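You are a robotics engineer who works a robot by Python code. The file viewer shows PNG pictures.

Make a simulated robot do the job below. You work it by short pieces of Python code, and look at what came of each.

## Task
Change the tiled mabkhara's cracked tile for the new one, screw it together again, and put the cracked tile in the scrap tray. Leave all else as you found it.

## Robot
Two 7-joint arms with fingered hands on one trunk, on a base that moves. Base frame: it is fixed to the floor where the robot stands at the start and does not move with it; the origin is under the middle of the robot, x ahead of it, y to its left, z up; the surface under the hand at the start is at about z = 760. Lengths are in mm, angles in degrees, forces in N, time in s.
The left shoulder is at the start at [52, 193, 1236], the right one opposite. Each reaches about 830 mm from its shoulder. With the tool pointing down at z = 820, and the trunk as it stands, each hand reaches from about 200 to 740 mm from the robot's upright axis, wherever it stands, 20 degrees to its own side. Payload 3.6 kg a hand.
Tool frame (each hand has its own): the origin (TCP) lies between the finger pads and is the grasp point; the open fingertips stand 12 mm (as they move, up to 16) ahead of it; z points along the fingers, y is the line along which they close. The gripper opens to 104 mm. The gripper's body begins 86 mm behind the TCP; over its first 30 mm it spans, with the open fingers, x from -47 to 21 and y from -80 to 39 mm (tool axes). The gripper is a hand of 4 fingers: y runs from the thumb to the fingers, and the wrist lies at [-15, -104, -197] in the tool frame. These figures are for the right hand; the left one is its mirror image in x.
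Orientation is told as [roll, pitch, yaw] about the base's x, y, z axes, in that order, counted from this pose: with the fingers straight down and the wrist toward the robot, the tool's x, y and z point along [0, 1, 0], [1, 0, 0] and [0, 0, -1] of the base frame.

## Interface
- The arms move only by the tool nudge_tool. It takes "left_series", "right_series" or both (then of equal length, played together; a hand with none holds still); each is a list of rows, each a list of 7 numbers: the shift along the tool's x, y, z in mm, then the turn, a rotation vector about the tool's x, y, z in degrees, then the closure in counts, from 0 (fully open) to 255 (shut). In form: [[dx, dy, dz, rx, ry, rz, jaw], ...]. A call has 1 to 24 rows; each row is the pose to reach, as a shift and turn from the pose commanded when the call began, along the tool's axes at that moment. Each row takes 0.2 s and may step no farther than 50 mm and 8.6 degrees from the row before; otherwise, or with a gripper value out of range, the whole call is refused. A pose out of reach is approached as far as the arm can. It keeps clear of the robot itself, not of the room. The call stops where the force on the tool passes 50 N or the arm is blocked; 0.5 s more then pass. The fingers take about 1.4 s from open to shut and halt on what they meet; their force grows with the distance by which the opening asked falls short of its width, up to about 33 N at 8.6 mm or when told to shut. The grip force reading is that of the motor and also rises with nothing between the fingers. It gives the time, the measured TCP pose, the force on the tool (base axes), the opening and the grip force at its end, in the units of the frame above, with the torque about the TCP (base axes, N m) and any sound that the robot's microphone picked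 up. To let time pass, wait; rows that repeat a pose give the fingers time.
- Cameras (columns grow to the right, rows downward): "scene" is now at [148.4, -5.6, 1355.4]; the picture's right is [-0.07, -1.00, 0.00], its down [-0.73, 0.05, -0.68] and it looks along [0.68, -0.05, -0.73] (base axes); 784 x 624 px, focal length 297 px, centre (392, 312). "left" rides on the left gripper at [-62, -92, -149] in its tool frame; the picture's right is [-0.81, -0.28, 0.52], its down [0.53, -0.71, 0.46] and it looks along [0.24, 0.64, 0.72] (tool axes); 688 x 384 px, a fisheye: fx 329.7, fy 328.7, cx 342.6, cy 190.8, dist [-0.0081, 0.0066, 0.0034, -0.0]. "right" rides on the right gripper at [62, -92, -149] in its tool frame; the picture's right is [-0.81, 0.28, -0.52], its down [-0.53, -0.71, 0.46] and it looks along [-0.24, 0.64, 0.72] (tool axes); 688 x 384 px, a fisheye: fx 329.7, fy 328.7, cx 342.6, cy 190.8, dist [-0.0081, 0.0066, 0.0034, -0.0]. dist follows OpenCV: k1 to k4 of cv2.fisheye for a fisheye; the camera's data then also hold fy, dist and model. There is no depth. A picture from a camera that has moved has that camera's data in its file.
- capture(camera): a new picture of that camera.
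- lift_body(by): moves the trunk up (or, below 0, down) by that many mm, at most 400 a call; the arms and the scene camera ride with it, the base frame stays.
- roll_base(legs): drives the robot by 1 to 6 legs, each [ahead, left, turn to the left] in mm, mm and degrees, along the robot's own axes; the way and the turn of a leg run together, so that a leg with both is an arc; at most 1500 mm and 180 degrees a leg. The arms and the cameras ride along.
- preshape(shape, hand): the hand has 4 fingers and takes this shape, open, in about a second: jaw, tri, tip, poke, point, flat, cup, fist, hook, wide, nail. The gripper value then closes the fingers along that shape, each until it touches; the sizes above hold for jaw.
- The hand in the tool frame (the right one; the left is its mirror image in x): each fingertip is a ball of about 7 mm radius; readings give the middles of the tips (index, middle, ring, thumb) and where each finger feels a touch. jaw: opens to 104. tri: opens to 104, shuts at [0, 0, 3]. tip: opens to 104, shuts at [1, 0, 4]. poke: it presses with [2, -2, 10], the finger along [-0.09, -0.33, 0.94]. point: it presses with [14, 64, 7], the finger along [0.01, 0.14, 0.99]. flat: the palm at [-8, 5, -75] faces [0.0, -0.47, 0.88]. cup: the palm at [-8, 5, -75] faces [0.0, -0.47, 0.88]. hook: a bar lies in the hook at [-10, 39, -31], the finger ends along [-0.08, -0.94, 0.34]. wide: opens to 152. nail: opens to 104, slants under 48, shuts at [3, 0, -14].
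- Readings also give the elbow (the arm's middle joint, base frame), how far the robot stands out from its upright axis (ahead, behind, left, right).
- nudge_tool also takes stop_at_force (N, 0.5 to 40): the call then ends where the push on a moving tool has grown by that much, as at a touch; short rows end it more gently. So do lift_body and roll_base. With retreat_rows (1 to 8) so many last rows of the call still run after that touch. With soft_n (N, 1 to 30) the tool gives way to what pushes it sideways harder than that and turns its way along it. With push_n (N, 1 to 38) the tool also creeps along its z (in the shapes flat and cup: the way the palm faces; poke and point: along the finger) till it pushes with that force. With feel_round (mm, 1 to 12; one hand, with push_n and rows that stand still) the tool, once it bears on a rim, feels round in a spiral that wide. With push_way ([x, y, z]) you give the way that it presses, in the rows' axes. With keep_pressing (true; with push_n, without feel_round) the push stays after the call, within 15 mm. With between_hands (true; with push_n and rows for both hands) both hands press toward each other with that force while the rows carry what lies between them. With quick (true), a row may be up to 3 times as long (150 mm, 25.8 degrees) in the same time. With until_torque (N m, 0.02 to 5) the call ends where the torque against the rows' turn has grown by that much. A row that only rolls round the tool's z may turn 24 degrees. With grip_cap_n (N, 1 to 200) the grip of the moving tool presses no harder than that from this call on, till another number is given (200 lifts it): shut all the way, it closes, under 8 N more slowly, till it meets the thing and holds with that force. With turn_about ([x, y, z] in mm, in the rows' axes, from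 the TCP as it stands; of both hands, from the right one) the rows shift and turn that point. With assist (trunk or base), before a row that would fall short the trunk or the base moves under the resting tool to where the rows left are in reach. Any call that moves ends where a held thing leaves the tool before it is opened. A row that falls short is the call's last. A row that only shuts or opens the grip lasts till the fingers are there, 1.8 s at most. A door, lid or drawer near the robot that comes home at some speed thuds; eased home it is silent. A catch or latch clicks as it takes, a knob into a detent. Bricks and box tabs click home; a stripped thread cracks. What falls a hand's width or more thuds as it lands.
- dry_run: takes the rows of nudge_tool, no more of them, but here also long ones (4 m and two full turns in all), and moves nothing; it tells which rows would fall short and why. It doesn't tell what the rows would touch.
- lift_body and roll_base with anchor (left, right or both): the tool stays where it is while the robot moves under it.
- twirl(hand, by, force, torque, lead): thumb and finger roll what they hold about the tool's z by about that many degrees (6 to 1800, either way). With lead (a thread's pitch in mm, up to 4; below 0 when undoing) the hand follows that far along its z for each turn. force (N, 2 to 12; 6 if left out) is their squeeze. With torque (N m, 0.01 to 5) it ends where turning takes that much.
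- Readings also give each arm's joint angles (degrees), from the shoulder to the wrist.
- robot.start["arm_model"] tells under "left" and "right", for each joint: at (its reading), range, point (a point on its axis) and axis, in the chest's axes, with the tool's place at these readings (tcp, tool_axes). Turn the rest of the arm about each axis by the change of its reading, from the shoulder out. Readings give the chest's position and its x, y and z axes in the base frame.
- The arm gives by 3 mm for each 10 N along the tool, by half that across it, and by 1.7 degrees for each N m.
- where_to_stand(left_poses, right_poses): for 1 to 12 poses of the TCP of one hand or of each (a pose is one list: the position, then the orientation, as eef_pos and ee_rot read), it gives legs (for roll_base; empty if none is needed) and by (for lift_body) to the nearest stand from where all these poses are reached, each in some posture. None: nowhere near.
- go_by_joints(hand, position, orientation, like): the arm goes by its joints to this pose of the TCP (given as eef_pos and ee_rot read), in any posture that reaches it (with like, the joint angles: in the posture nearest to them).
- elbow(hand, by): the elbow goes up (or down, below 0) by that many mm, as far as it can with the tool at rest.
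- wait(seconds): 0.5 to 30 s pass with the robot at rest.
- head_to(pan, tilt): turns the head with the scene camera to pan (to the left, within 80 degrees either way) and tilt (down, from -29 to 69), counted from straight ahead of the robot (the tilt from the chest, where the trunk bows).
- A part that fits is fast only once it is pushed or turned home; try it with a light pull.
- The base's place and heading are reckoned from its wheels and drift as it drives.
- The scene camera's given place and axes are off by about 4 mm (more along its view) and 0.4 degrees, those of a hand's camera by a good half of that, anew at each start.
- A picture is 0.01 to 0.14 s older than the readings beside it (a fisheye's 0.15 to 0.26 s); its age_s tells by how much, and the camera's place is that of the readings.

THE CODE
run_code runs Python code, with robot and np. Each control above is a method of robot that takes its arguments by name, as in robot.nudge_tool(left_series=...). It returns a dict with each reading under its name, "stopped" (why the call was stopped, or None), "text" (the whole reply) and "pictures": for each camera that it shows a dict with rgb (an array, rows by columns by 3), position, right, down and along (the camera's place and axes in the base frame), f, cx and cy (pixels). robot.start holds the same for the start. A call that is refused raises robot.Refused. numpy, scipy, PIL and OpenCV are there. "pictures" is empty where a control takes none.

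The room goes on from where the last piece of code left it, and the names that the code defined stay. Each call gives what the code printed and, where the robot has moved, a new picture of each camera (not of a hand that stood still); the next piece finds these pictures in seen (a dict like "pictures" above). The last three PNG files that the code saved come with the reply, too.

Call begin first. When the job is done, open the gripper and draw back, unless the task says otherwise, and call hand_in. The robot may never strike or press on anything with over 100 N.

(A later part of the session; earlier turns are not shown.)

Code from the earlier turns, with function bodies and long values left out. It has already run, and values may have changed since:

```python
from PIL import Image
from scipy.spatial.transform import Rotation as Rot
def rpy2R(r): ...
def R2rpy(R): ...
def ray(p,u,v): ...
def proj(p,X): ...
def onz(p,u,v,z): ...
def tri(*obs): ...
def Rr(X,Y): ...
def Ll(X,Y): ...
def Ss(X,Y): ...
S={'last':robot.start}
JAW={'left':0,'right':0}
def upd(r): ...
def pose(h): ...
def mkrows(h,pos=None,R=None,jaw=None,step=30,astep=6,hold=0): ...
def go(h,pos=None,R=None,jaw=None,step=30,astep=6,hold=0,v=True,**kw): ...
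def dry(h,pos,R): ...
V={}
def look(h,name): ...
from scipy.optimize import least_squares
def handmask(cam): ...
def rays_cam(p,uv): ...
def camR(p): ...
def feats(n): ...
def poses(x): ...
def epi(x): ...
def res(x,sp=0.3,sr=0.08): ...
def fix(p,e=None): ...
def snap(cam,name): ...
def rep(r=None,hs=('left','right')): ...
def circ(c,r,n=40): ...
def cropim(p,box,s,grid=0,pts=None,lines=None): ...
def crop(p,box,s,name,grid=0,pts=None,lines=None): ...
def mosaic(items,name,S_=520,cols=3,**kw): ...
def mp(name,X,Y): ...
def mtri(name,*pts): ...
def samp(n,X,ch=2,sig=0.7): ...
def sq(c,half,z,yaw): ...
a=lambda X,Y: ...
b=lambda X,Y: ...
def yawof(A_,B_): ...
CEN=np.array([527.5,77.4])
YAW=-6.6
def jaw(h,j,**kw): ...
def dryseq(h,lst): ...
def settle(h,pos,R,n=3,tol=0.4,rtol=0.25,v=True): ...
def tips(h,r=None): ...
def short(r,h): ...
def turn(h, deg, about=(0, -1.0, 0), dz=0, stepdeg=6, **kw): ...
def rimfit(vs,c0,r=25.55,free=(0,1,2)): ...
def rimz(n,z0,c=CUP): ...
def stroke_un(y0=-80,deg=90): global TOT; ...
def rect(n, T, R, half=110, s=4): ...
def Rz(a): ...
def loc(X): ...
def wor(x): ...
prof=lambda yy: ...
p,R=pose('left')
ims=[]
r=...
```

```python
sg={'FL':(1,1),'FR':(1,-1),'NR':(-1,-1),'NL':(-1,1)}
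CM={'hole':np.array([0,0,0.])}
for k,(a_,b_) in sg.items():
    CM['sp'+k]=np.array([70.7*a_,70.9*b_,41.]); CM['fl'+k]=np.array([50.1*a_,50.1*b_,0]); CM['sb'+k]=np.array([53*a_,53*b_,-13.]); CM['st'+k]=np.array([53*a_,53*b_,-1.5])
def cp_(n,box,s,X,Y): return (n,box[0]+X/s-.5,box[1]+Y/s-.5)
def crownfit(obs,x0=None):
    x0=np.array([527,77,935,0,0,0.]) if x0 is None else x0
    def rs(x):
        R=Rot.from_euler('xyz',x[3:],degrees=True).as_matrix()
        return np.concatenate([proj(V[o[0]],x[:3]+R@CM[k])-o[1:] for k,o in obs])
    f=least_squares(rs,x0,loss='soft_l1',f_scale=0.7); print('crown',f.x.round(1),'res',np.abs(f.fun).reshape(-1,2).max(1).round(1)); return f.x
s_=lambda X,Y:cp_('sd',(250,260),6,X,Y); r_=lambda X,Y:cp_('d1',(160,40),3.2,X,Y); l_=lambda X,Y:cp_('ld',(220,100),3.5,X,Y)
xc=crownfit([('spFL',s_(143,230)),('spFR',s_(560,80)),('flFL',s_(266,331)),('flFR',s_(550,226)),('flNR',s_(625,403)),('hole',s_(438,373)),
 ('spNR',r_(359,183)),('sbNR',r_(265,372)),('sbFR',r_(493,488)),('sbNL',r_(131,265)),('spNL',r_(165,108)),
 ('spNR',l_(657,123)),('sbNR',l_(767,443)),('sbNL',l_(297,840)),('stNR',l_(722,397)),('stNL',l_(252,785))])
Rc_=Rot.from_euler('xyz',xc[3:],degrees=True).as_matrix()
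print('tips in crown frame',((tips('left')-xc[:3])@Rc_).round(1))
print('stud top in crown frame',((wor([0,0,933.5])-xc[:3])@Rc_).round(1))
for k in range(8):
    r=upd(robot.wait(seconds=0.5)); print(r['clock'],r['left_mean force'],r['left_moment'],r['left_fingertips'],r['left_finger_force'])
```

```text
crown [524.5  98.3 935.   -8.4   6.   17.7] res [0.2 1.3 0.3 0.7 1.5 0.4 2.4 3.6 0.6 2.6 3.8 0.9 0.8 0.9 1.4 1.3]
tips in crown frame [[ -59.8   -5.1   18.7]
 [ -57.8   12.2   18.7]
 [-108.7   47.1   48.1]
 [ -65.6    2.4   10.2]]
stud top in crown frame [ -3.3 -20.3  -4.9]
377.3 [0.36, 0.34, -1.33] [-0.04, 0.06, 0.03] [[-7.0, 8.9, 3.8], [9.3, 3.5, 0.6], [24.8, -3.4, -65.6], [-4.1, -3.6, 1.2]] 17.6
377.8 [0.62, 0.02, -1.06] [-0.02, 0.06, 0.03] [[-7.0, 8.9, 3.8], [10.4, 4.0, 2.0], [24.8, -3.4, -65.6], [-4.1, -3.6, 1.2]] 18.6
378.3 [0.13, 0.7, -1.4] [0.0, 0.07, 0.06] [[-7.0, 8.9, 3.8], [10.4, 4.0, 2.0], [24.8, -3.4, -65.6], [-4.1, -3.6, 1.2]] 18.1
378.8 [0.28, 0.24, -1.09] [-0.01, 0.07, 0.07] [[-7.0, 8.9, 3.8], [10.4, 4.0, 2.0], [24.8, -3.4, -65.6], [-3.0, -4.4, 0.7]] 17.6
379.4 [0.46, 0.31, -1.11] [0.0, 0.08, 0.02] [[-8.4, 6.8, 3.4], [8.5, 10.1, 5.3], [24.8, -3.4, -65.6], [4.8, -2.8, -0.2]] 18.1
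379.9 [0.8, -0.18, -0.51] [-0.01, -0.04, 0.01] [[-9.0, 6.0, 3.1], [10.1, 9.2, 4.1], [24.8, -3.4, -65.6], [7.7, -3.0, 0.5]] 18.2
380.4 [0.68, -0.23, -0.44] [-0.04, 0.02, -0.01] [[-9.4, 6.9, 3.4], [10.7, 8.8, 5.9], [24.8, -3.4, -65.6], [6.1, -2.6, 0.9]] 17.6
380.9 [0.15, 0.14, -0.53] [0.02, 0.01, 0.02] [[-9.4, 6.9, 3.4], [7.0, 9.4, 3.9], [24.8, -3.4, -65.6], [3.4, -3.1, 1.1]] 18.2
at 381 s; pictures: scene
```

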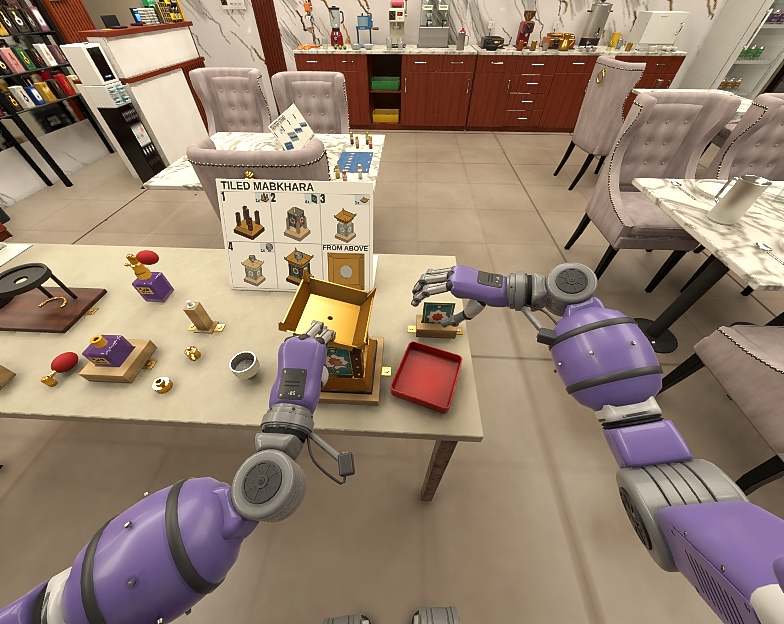

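```python
r=upd(robot.nudge_tool(left_series=[[0,0,0,0,0,0,255]]*4,grip_cap_n=8))
for k in range(8):
    r=upd(robot.wait(seconds=0.5)); print(r['clock'],r['left_mean force'],r['left_moment'],r['left_fingertips'],r['left_finger_force'])
snap('left','le'); snap('scene','se'); snap('right','re')
crop(V['re'],(160,40,380,250),4,'a.png')
crop(V['se'],(250,260,420,420),6,'b.png',pts=[wor([0,0,933.5])])
crop(V['le'],(220,100,520,384),3.5,'c.png')
```

```text
382.7 [0.34, -0.2, -0.45] [0.0, 0.04, 0.0] [[-8.8, 8.8, 4.1], [9.4, 5.7, 3.2], [24.8, -3.4, -65.6], [-2.4, -5.9, 1.4]] 7.9
383.2 [-0.04, -0.08, -0.71] [0.0, 0.01, -0.02] [[-8.8, 8.8, 4.1], [9.4, 5.7, 3.2], [24.8, -3.4, -65.6], [-2.4, -5.9, 1.4]] 8.1
383.7 [-0.48, 0.38, -0.86] [-0.02, 0.01, -0.02] [[-8.8, 8.8, 4.1], [8.8, 6.8, 2.3], [24.8, -3.4, -65.6], [-2.4, -5.9, 1.4]] 7.9
384.2 [-0.04, 0.03, -0.35] [0.01, 0.03, 0.0] [[-8.8, 8.8, 4.1], [8.8, 6.8, 2.3], [24.8, -3.4, -65.6], [-2.4, -5.9, 1.4]] 7.9
384.7 [-0.32, -0.31, -0.45] [0.0, 0.07, -0.01] [[-8.8, 8.8, 4.1], [8.8, 6.8, 2.3], [24.8, -3.4, -65.6], [-2.4, -5.9, 1.4]] 7.8
385.2 [0.03, 0.31, -0.64] [0.0, 0.03, 0.03] [[-8.8, 8.8, 4.1], [8.8, 6.8, 2.3], [24.8, -3.4, -65.6], [-1.3, -6.3, 1.2]] 8.5
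385.8 [-0.3, -0.06, -0.42] [0.03, 0.0, 0.04] [[-8.8, 8.8, 4.1], [8.8, 6.8, 2.3], [24.8, -3.4, -65.6], [-1.3, -6.3, 1.2]] 7.8
386.3 [-0.81, 0.05, -0.59] [0.01, 0.04, 0.01] [[-8.8, 8.8, 4.1], [8.8, 6.8, 2.3], [24.8, -3.4, -65.6], [-1.3, -6.3, 1.2]] 7.9
at 386 s; pictures: scene, a.png, b.png, c.png
```

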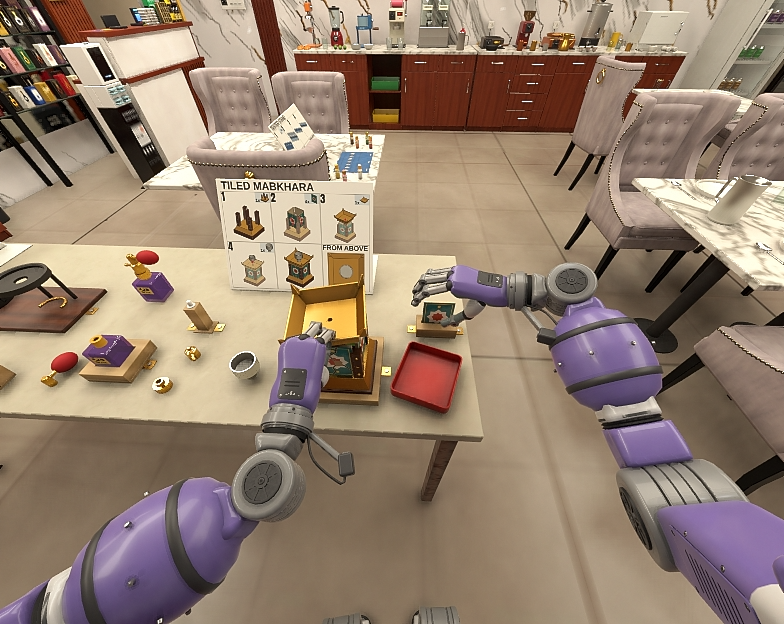

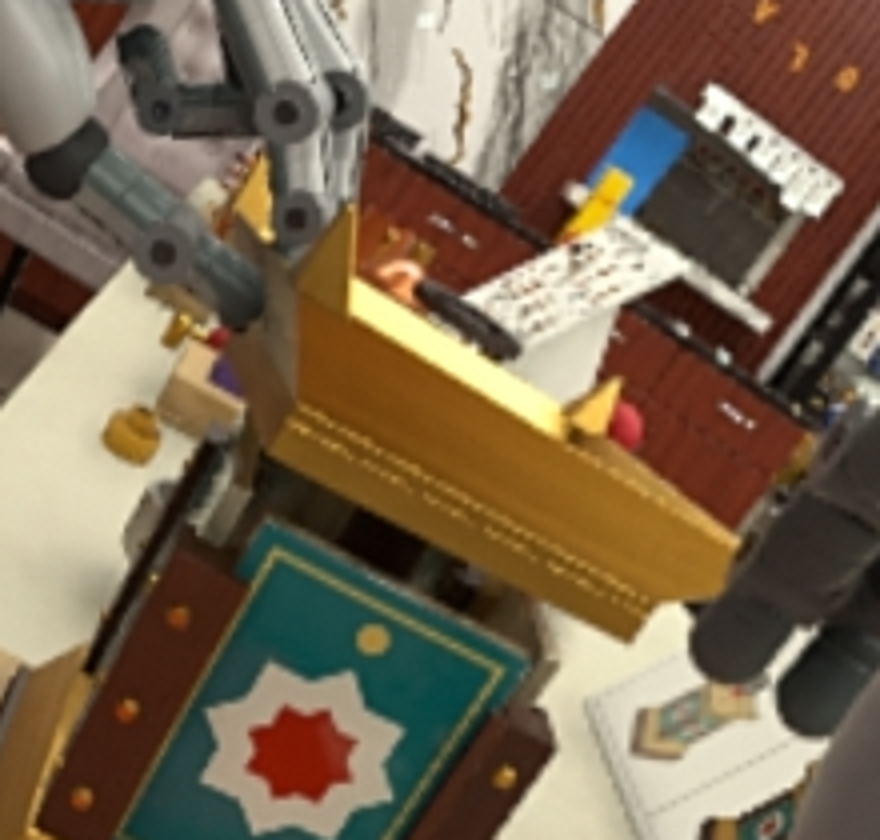

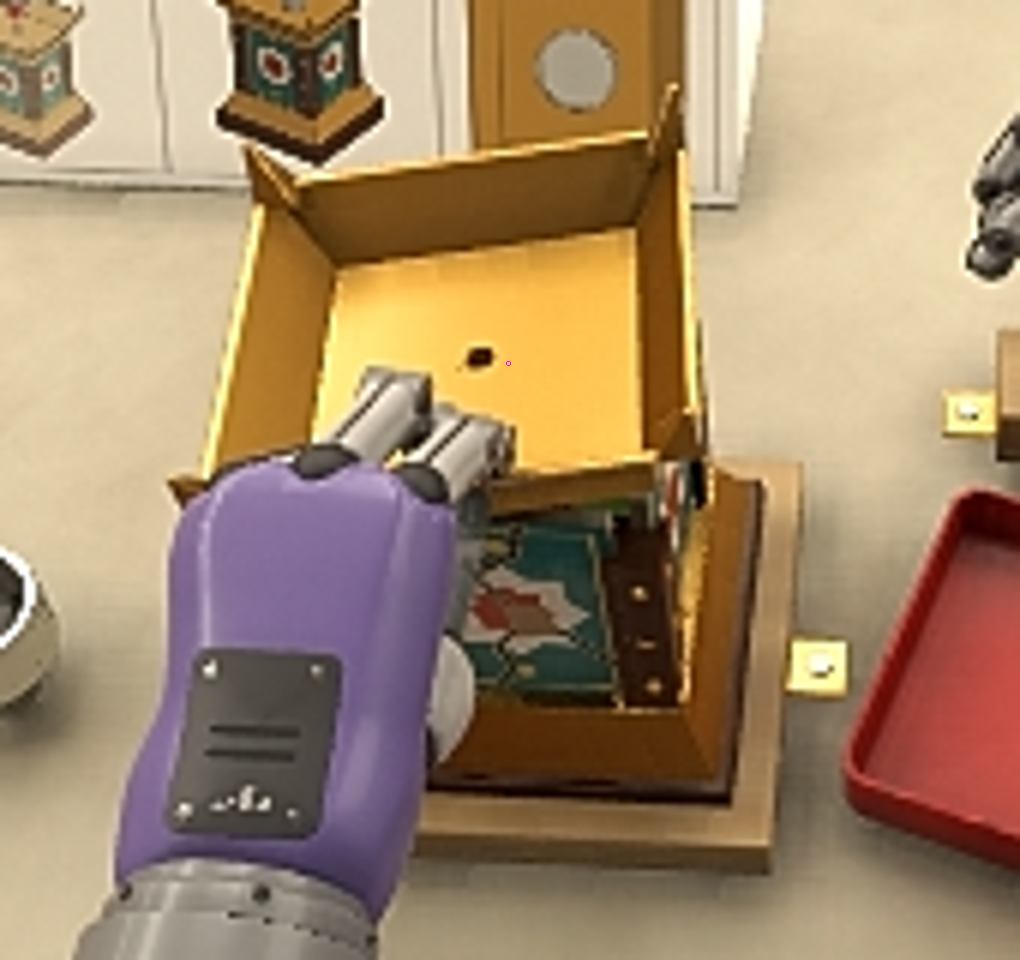

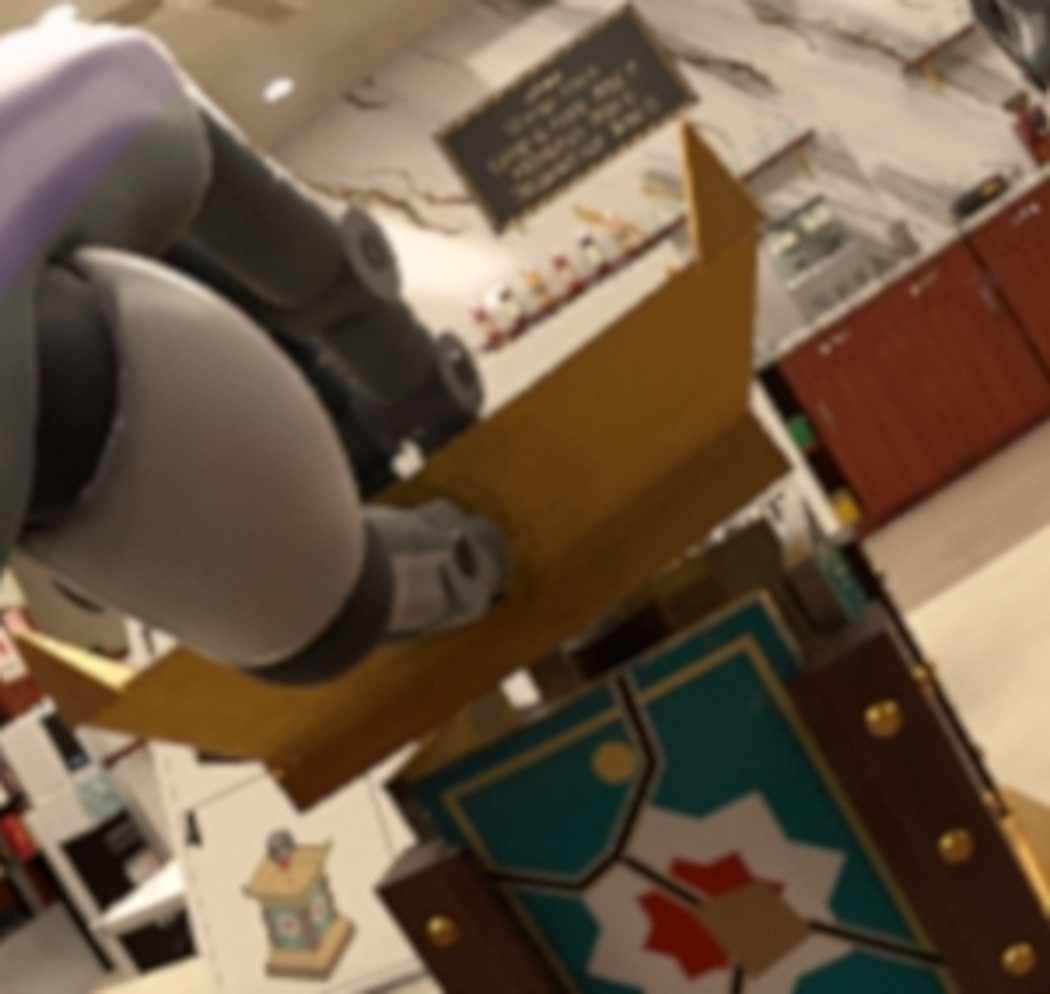

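```python
s_=lambda X,Y:cp_('se',(250,260),6,X,Y); r_=lambda X,Y:cp_('re',(160,40),4,X,Y); l_=lambda X,Y:cp_('le',(220,100),3.5,X,Y)
xc=crownfit([('spFL',s_(248,148)),('spFR',s_(675,86)),('flFL',s_(337,269)),('flFR',s_(636,228)),('hole',s_(480,357)),
 ('spNR',r_(352,205)),('sbNR',r_(273,457)),('sbFR',r_(632,644)),('spFL',r_(620,378)),('spNL',r_(264,152)),
 ('spNR',l_(686,121)),('sbNR',l_(792,467)),('sbNL',l_(304,812)),('stNR',l_(750,410))])
Rc_=Rot.from_euler('xyz',xc[3:],degrees=True).as_matrix()
print('tips in crown frame',((tips('left')-xc[:3])@Rc_).round(1))
print('stud top in crown frame',((wor([0,0,933.5])-xc[:3])@Rc_).round(1))
mosaic([(n,[527,77,927],25) for n in ['rf','lf','rw','lw','w2','lc0']],'a.png',S_=400,cols=3,lines=[circ([527.5,77.4,933.5],4),circ([527.5,77.4,921.5],5)])
```

```text
crown [528.6  84.8 937.   -5.4   2.2   2.1] res [0.5 0.4 0.9 0.3 0.6 2.5 3.3 0.8 0.9 1.6 1.4 1.1 0.9 1.5]
tips in crown frame [[ -59.4   -8.2   19.5]
 [ -59.1    9.6   20.5]
 [-119.9   32.7   47.6]
 [ -68.     1.9    8.8]]
stud top in crown frame [-1.2 -7.  -4.2]
at 386 s; pictures: a.png
```

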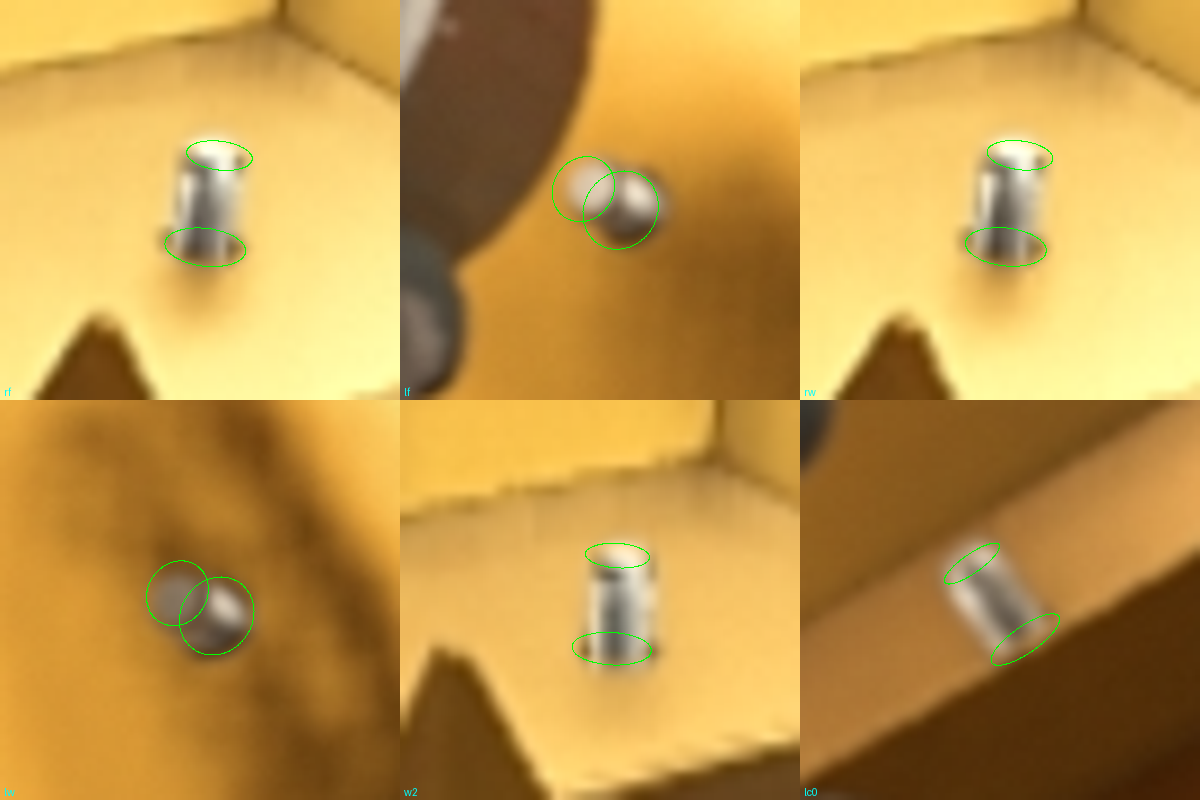

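```python
def about(h,c,Rw,shift=(0,0,0)):
    p,R=pose(h); return np.array(c)+Rw@(p-np.array(c))+shift, Rw@R
p,R=pose('left'); c=p+2*R[:,1]+2*R[:,2]
pt,Rt=about('left',c,Rot.from_euler('xyz',[4,0,-8],degrees=True).as_matrix(),(0,-1,-1))
r=go('left',pt,Rt,astep=1,hold=3,stop_at_force=4); print(r['left_fingertips'])
look('left','le'); snap('scene','se'); snap('right','re')
def trio():
    crop(V['re'],(160,40,380,250),4,'a.png',lines=[sq(CEN,53,908.5,YAW)[1:3]])
    crop(V['se'],(250,260,420,420),6,'b.png',pts=[wor([0,0,933.5])])
    crop(V['le'],(220,100,520,384),3.5,'c.png')
trio()
```

```text
l p [464.1, 83.3, 951.5] r [8.0, -57.1, -21.9] F [2.12, -0.18, -2.41] M [0.0, 0.07, 0.06] w 2.3 g 8.2
   >> left_touch: [[-10.1, 6.3, -0.8], [7.2, 2.2, 1.8], -, [-0.2, -0.9, 4.8]]
   >> left joints allow a turn about the tool's z of: [280.0, -110.0]
[[-8.8, 8.8, 4.1], [8.2, 6.7, 4.1], [24.8, -3.4, -65.6], [-1.3, -6.3, 1.2]]
at 389 s; pictures: scene, left, a.png, b.png, c.png
```

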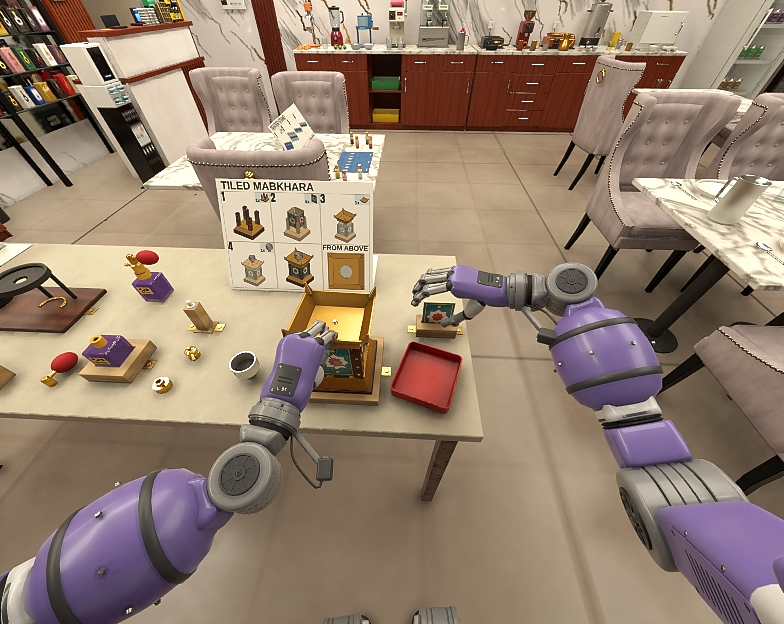

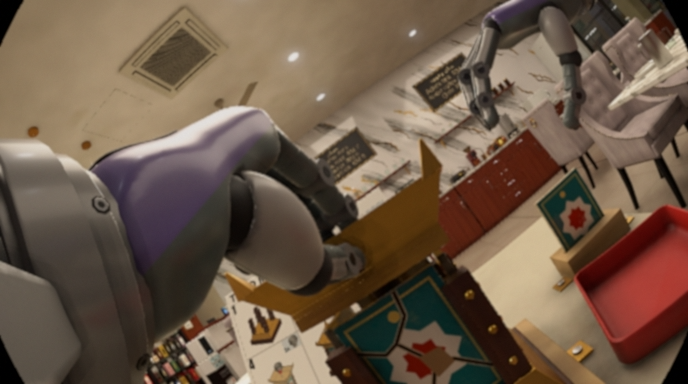

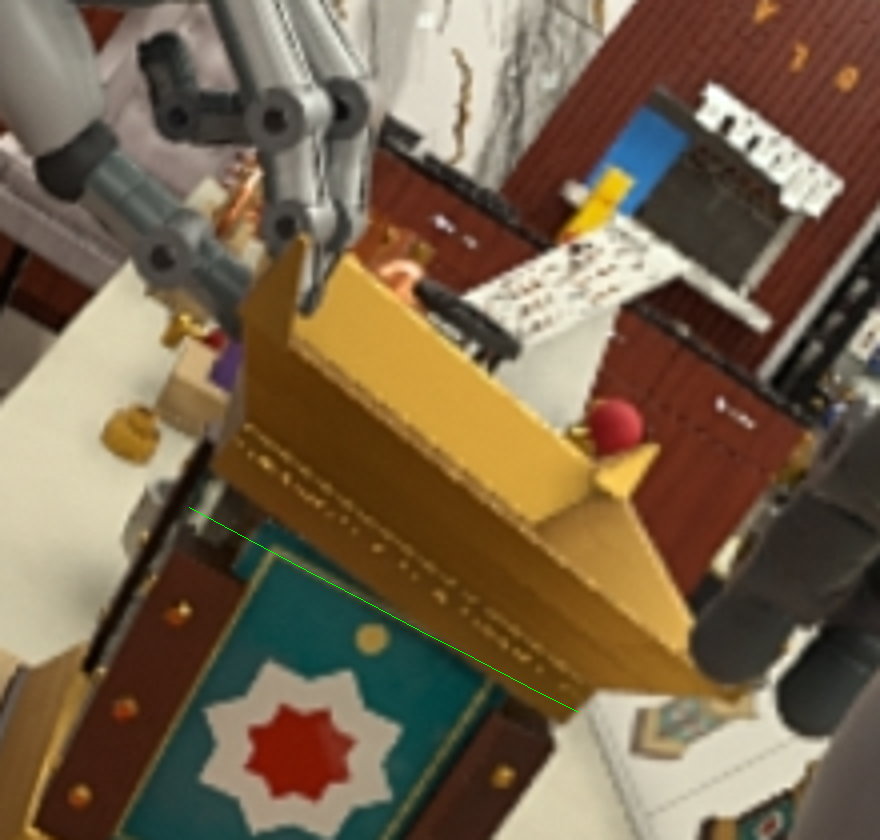

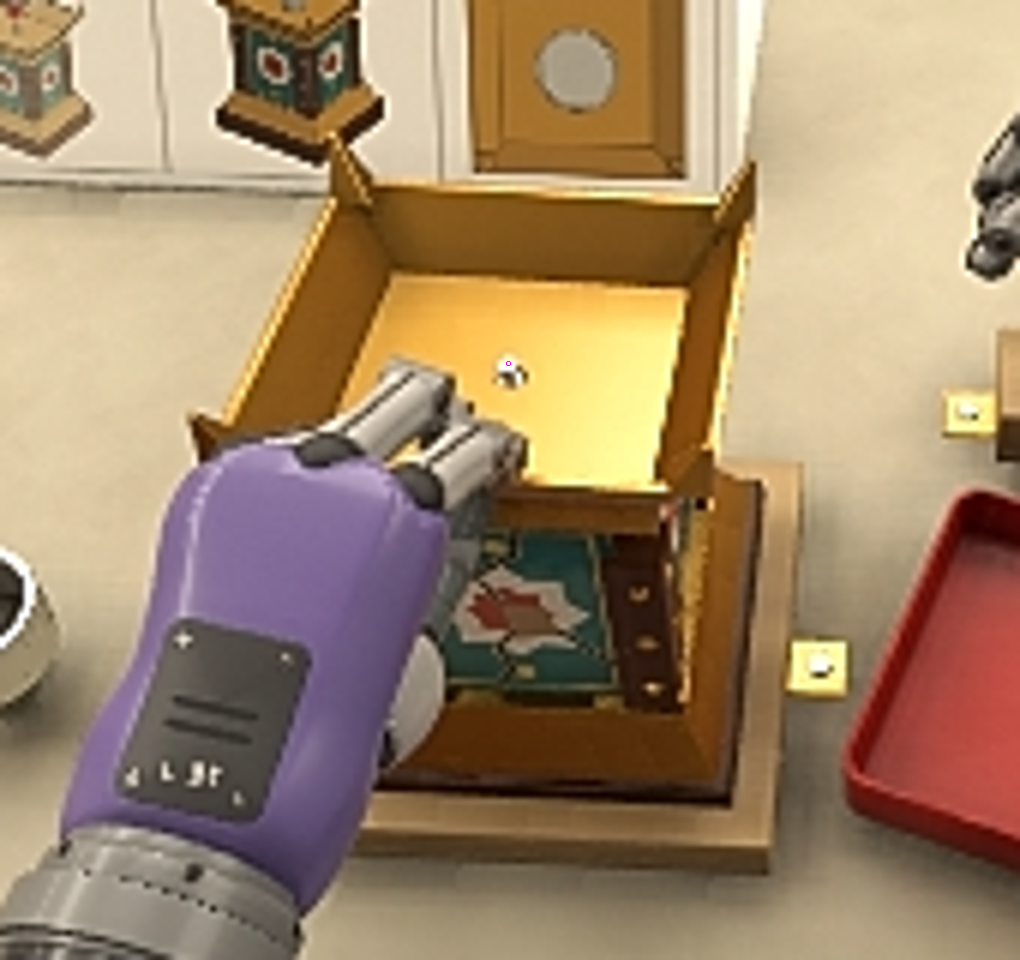

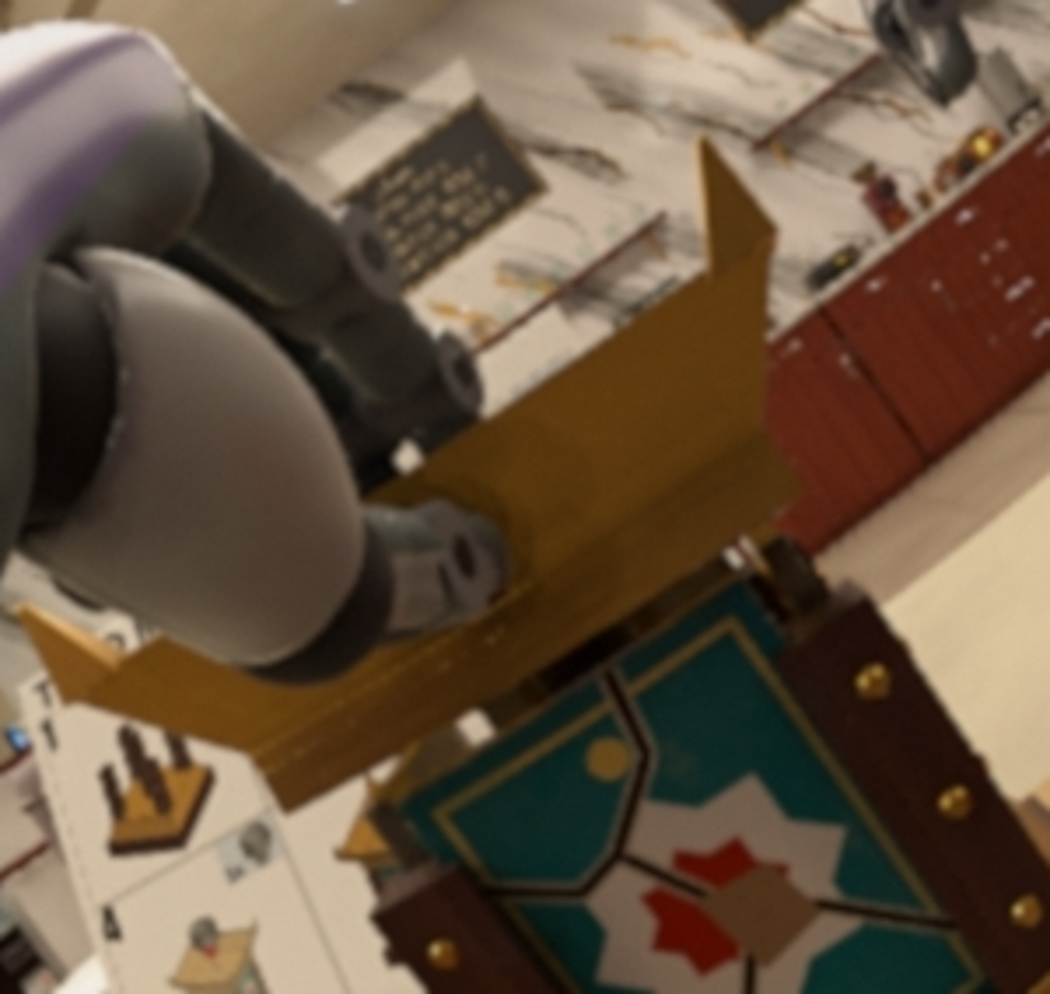

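```python
p,R=pose('left'); c=p+2*R[:,1]+2*R[:,2]
pt,Rt=about('left',c,Rot.from_rotvec(8*Rz(YAW)[:,1],degrees=True).as_matrix()@Rot.from_euler('xyz',[-2,0,3],degrees=True).as_matrix(),(0.5,1,-12))
r=go('left',pt,Rt,step=1.2,astep=1,hold=3,stop_at_force=5); print(r['left_fingertips'])
look('left','le'); snap('scene','se'); snap('right','re'); rep(None,'left'); trio()
```

```text
l p [463.9, 86.4, 941.5] r [2.5, -50.3, -14.0] F [0.23, 0.02, -0.25] M [0.02, 0.03, -0.02] w 2.8 g 8.1
   >> left_touch: [[-8.2, 2.1, 2.5], [8.0, 1.3, 1.5], -, [-1.2, -1.3, 4.3]]
   >> left joints allow a turn about the tool's z of: [120.0, -110.0]
[[-7.4, 7.2, 3.7], [9.5, 6.5, 3.3], [24.8, -3.4, -65.6], [-1.3, -6.3, 1.2]]
l p [463.9, 86.5, 941.5] r [2.5, -50.3, -14.1] F [-0.45, 0.17, -0.61] M [0.01, 0.0, 0.01] w 2.8 g 8.0
   >> left_touch: [[-7.5, 3.5, 2.4], [8.7, 2.3, 2.0], -, [-1.8, -0.5, 4.1]]
at 393 s; pictures: scene, left, a.png, b.png, c.png
```

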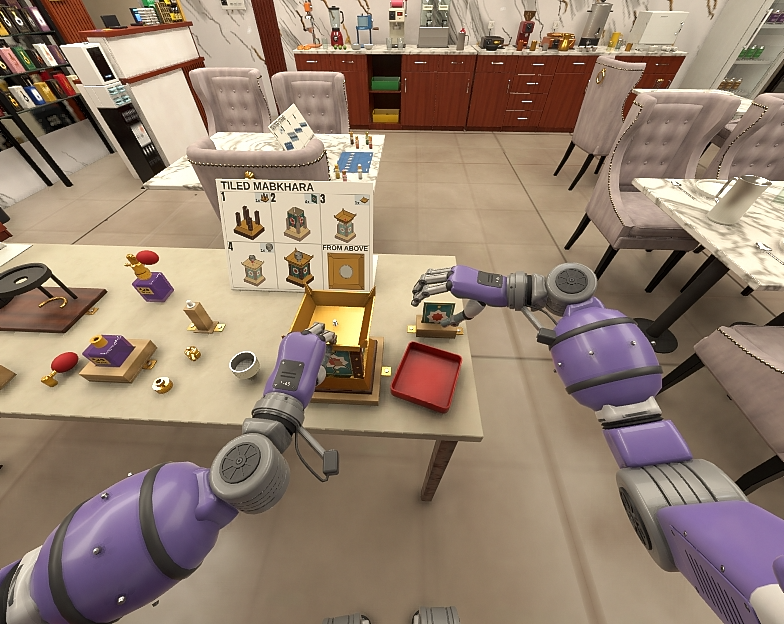

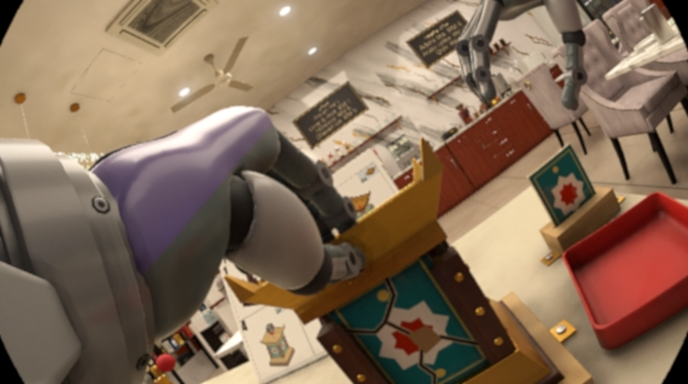

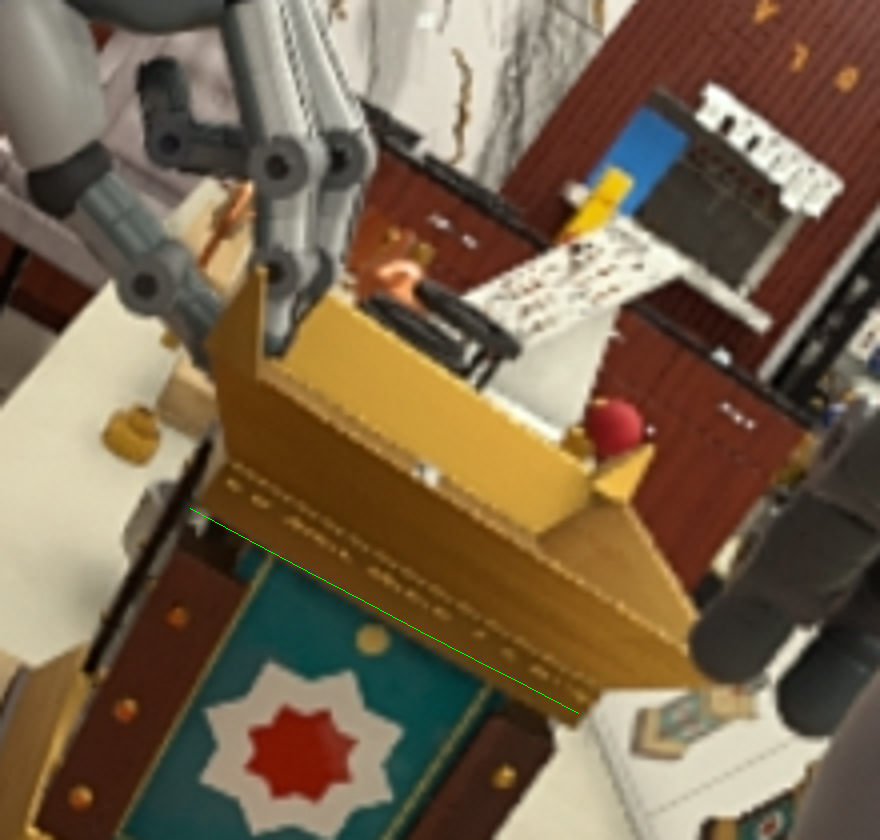

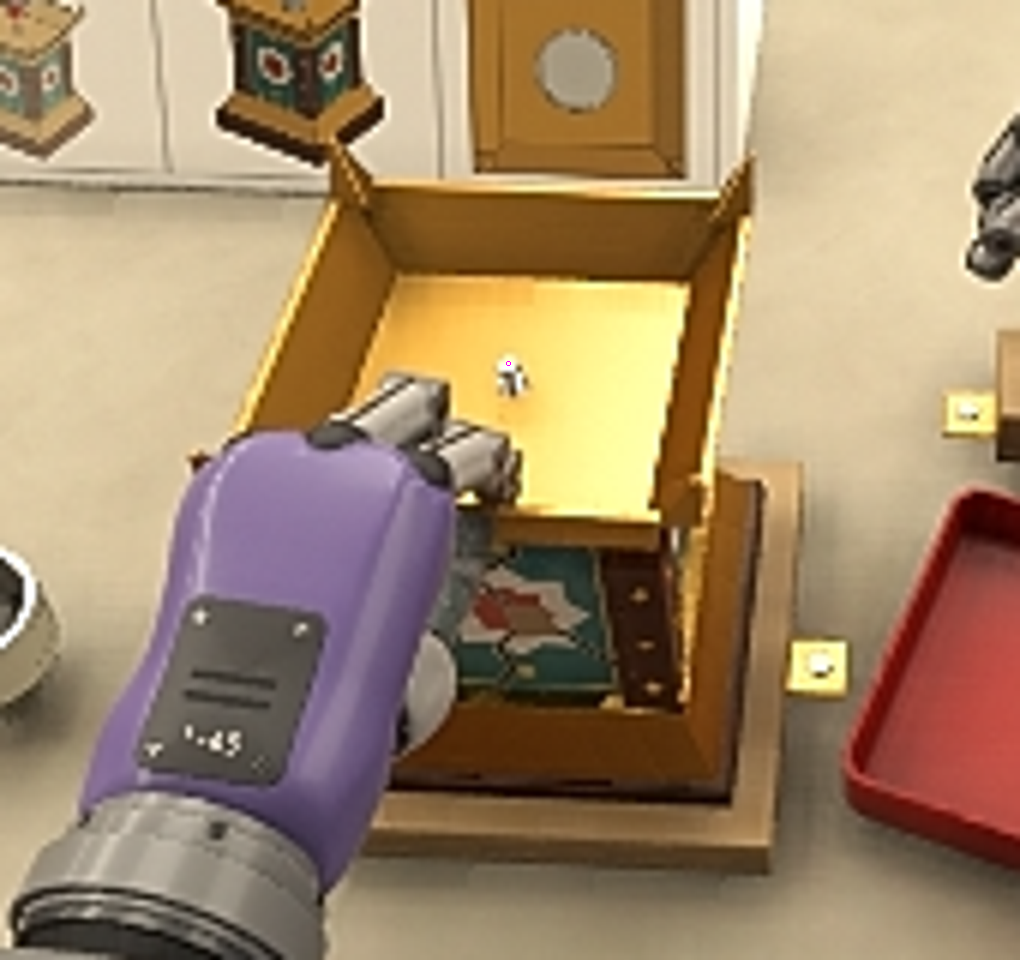

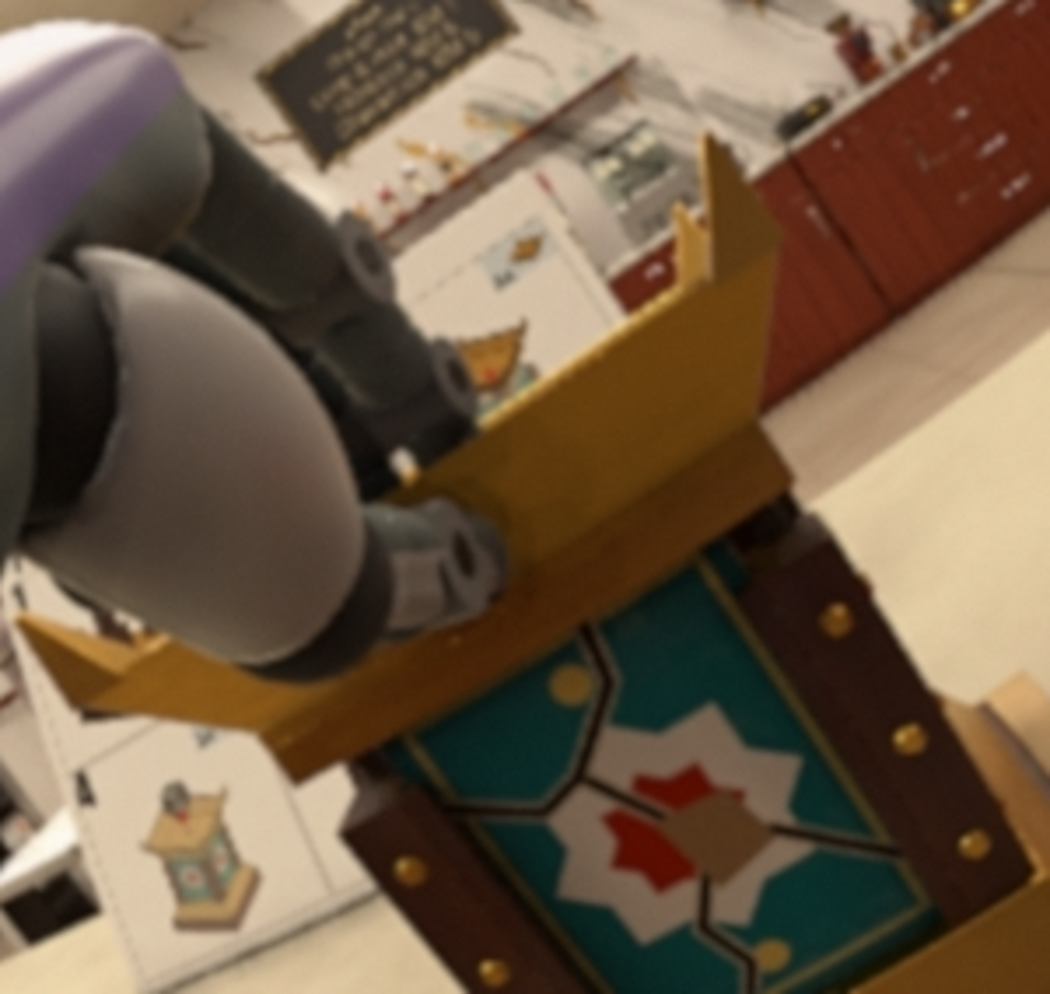

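```python
p,R=pose('left')
go('left',p+[0,0,-1.5],R,step=1,hold=1,stop_at_force=3)
r=upd(robot.nudge_tool(left_series=[[0,0,0,0,0,0,j] for j in (245,235,225,215,200,190,180,180)])); JAW['left']=180; short(r,'left')
p,R=pose('left'); u=Rz(YAW)@np.array([-0.6,0,0.8])
go('left',p+45*u,R,step=6,stop_at_force=3)
look('right','re'); snap('scene','se'); snap('left','le'); trio()
```

```text
l p [463.8, 84.8, 940.6] r [2.5, -50.3, -14.1] F [-1.5, -0.2, -0.4] M [0.01, 0.03, -0.01] w 2.2 g 7.8
   >> left_touch: [[-8.5, 3.6, 2.8], [7.9, 1.3, 1.7], -, [-0.9, 0.1, 3.4]]
   >> left joints allow a turn about the tool's z of: [120.0, -110.0]
396.3 p [464.0, 84.8, 940.6] r [2.5, -50.3, -14.1] F [-0.37, -0.07, -0.11] M [-0.01, 0.0, -0.01] w 30.2 g 0.1  ["left joints allow a turn about the tool's z of: [120.0, -110.0]"]
l p [438.0, 88.2, 975.7] r [2.6, -50.1, -14.2] F [-0.5, -0.5, 0.0] M [0.01, 0.02, 0.01] w 30.6 g 0.1
   >> left joints allow a turn about the tool's z of: [300.0, -110.0]
at 399 s; pictures: scene, left, a.png, b.png, c.png
```

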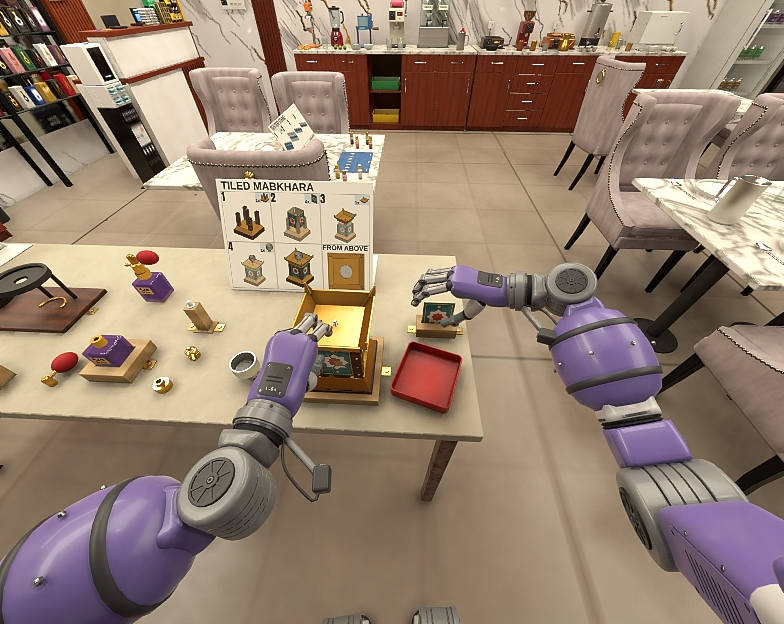

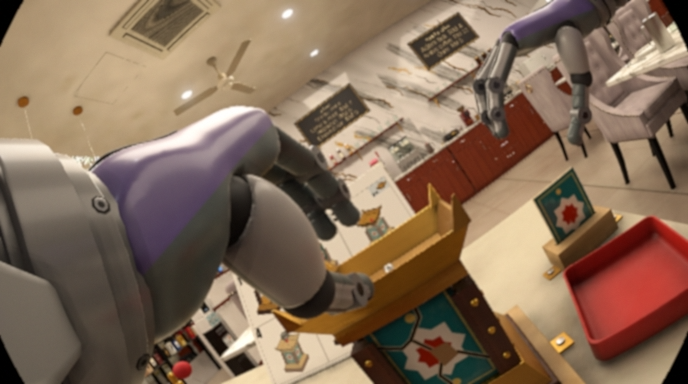

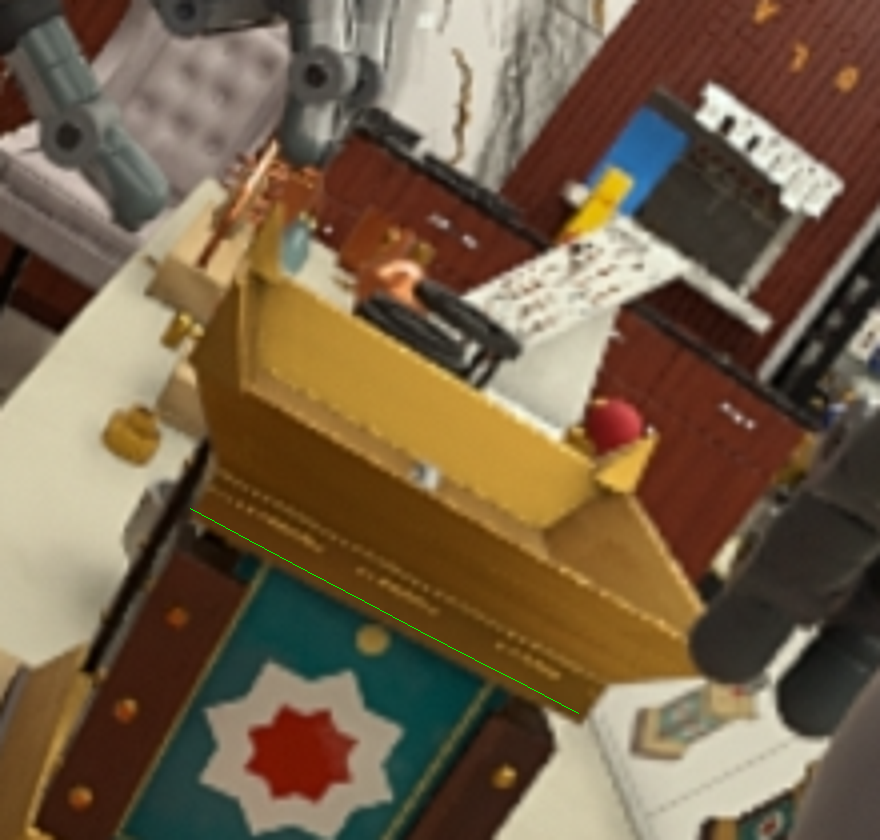

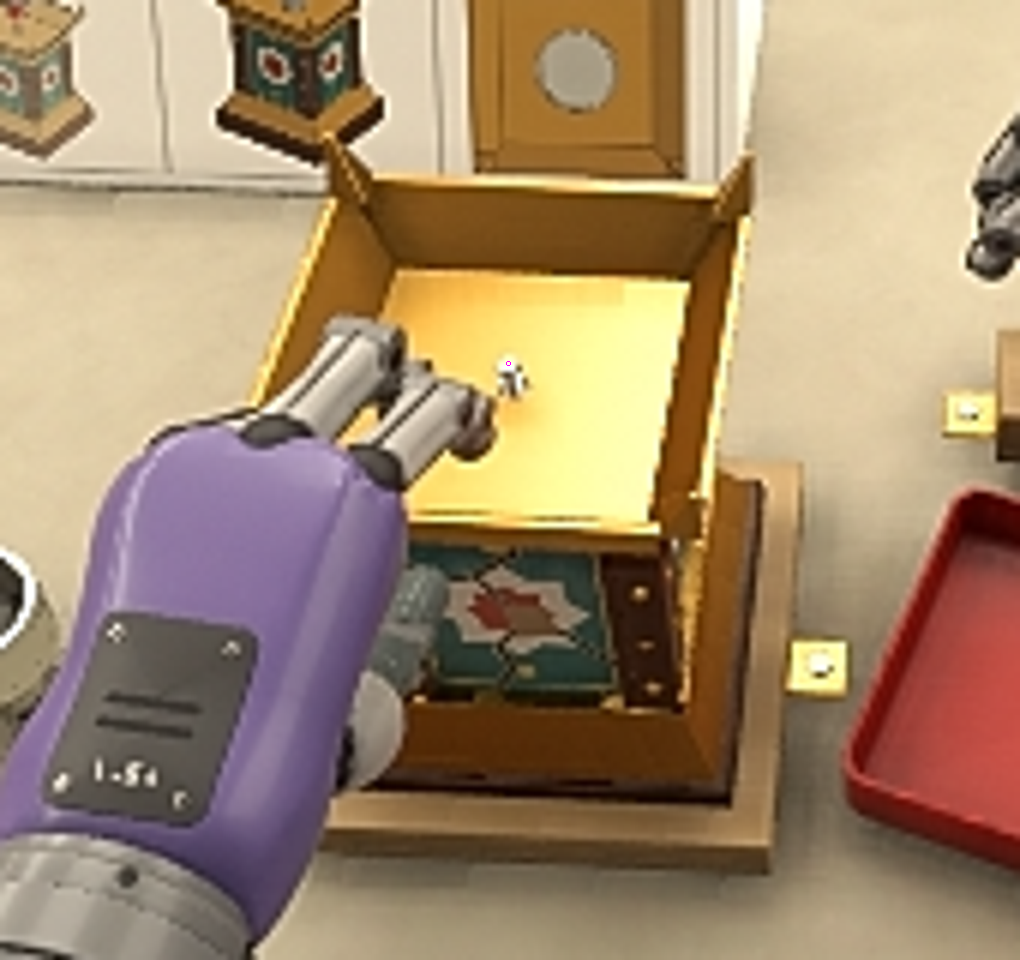

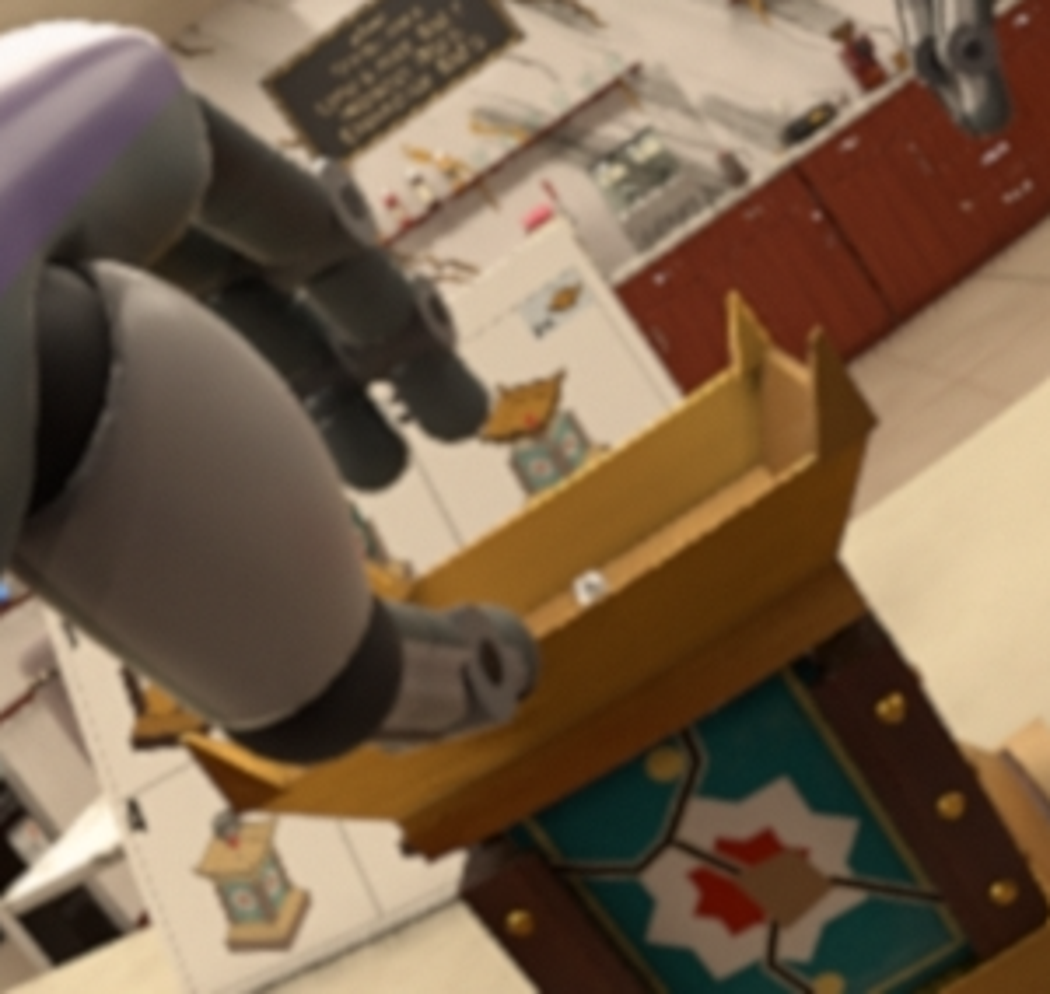

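```python
go('left',[440,200,1020],[0,-30,-20],step=25,jaw=60,grip_cap_n=10)
go('left',[529,294,950],[0,0,-25],step=25)
go('left',[529,294,865],[0,0,-25],step=20,hold=2)
look('left','cup3')
print(rimfit(['cupdown2'],[528,294,816],free=[0,1]),rimfit(['cup3'],[528,294,816],free=[0,1]))
crop(V['cup3'],(300,180,500,384),4,'a.png',lines=[circ([528.1,293.8,816],25.5)])
dryseq('left',[([660,265,880],[0,0,-25]),([660,265,804],[0,0,-25])])
```

```text
l p [437.9, 199.7, 1022.2] r [-0.1, -29.8, -19.9] F [-0.1, 0.4, -0.1] M [-0.01, 0.0, -0.02] w 79.3 g 0.1
   >> left joints allow a turn about the tool's z of: [20.0, 0.0]
l p [529.8, 294.1, 947.5] r [-0.5, -0.2, -25.1] F [0.2, -0.5, 0.0] M [0.01, 0.02, -0.01] w 79.3 g 0.2
   >> left joints allow a turn about the tool's z of: [150.0, -170.0]
l p [529.0, 295.3, 864.6] r [0.7, 0.3, -25.1] F [0.27, -0.14, 0.35] M [-0.01, 0.03, 0.04] w 79.3 g 0.1
   >> left joints allow a turn about the tool's z of: [100.0, -190.0]
[526.59 290.59 816.  ] [527.87 291.64 816.  ]
every row is in reach
left fingertips at the last pose, as now bent (base frame): [[700.0, 237.0, 801.0], [707.0, 253.0, 801.0], [665.0, 291.0, 860.0], [617.0, 285.0, 801.0]]
at 404 s; pictures: scene, left, a.png
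```

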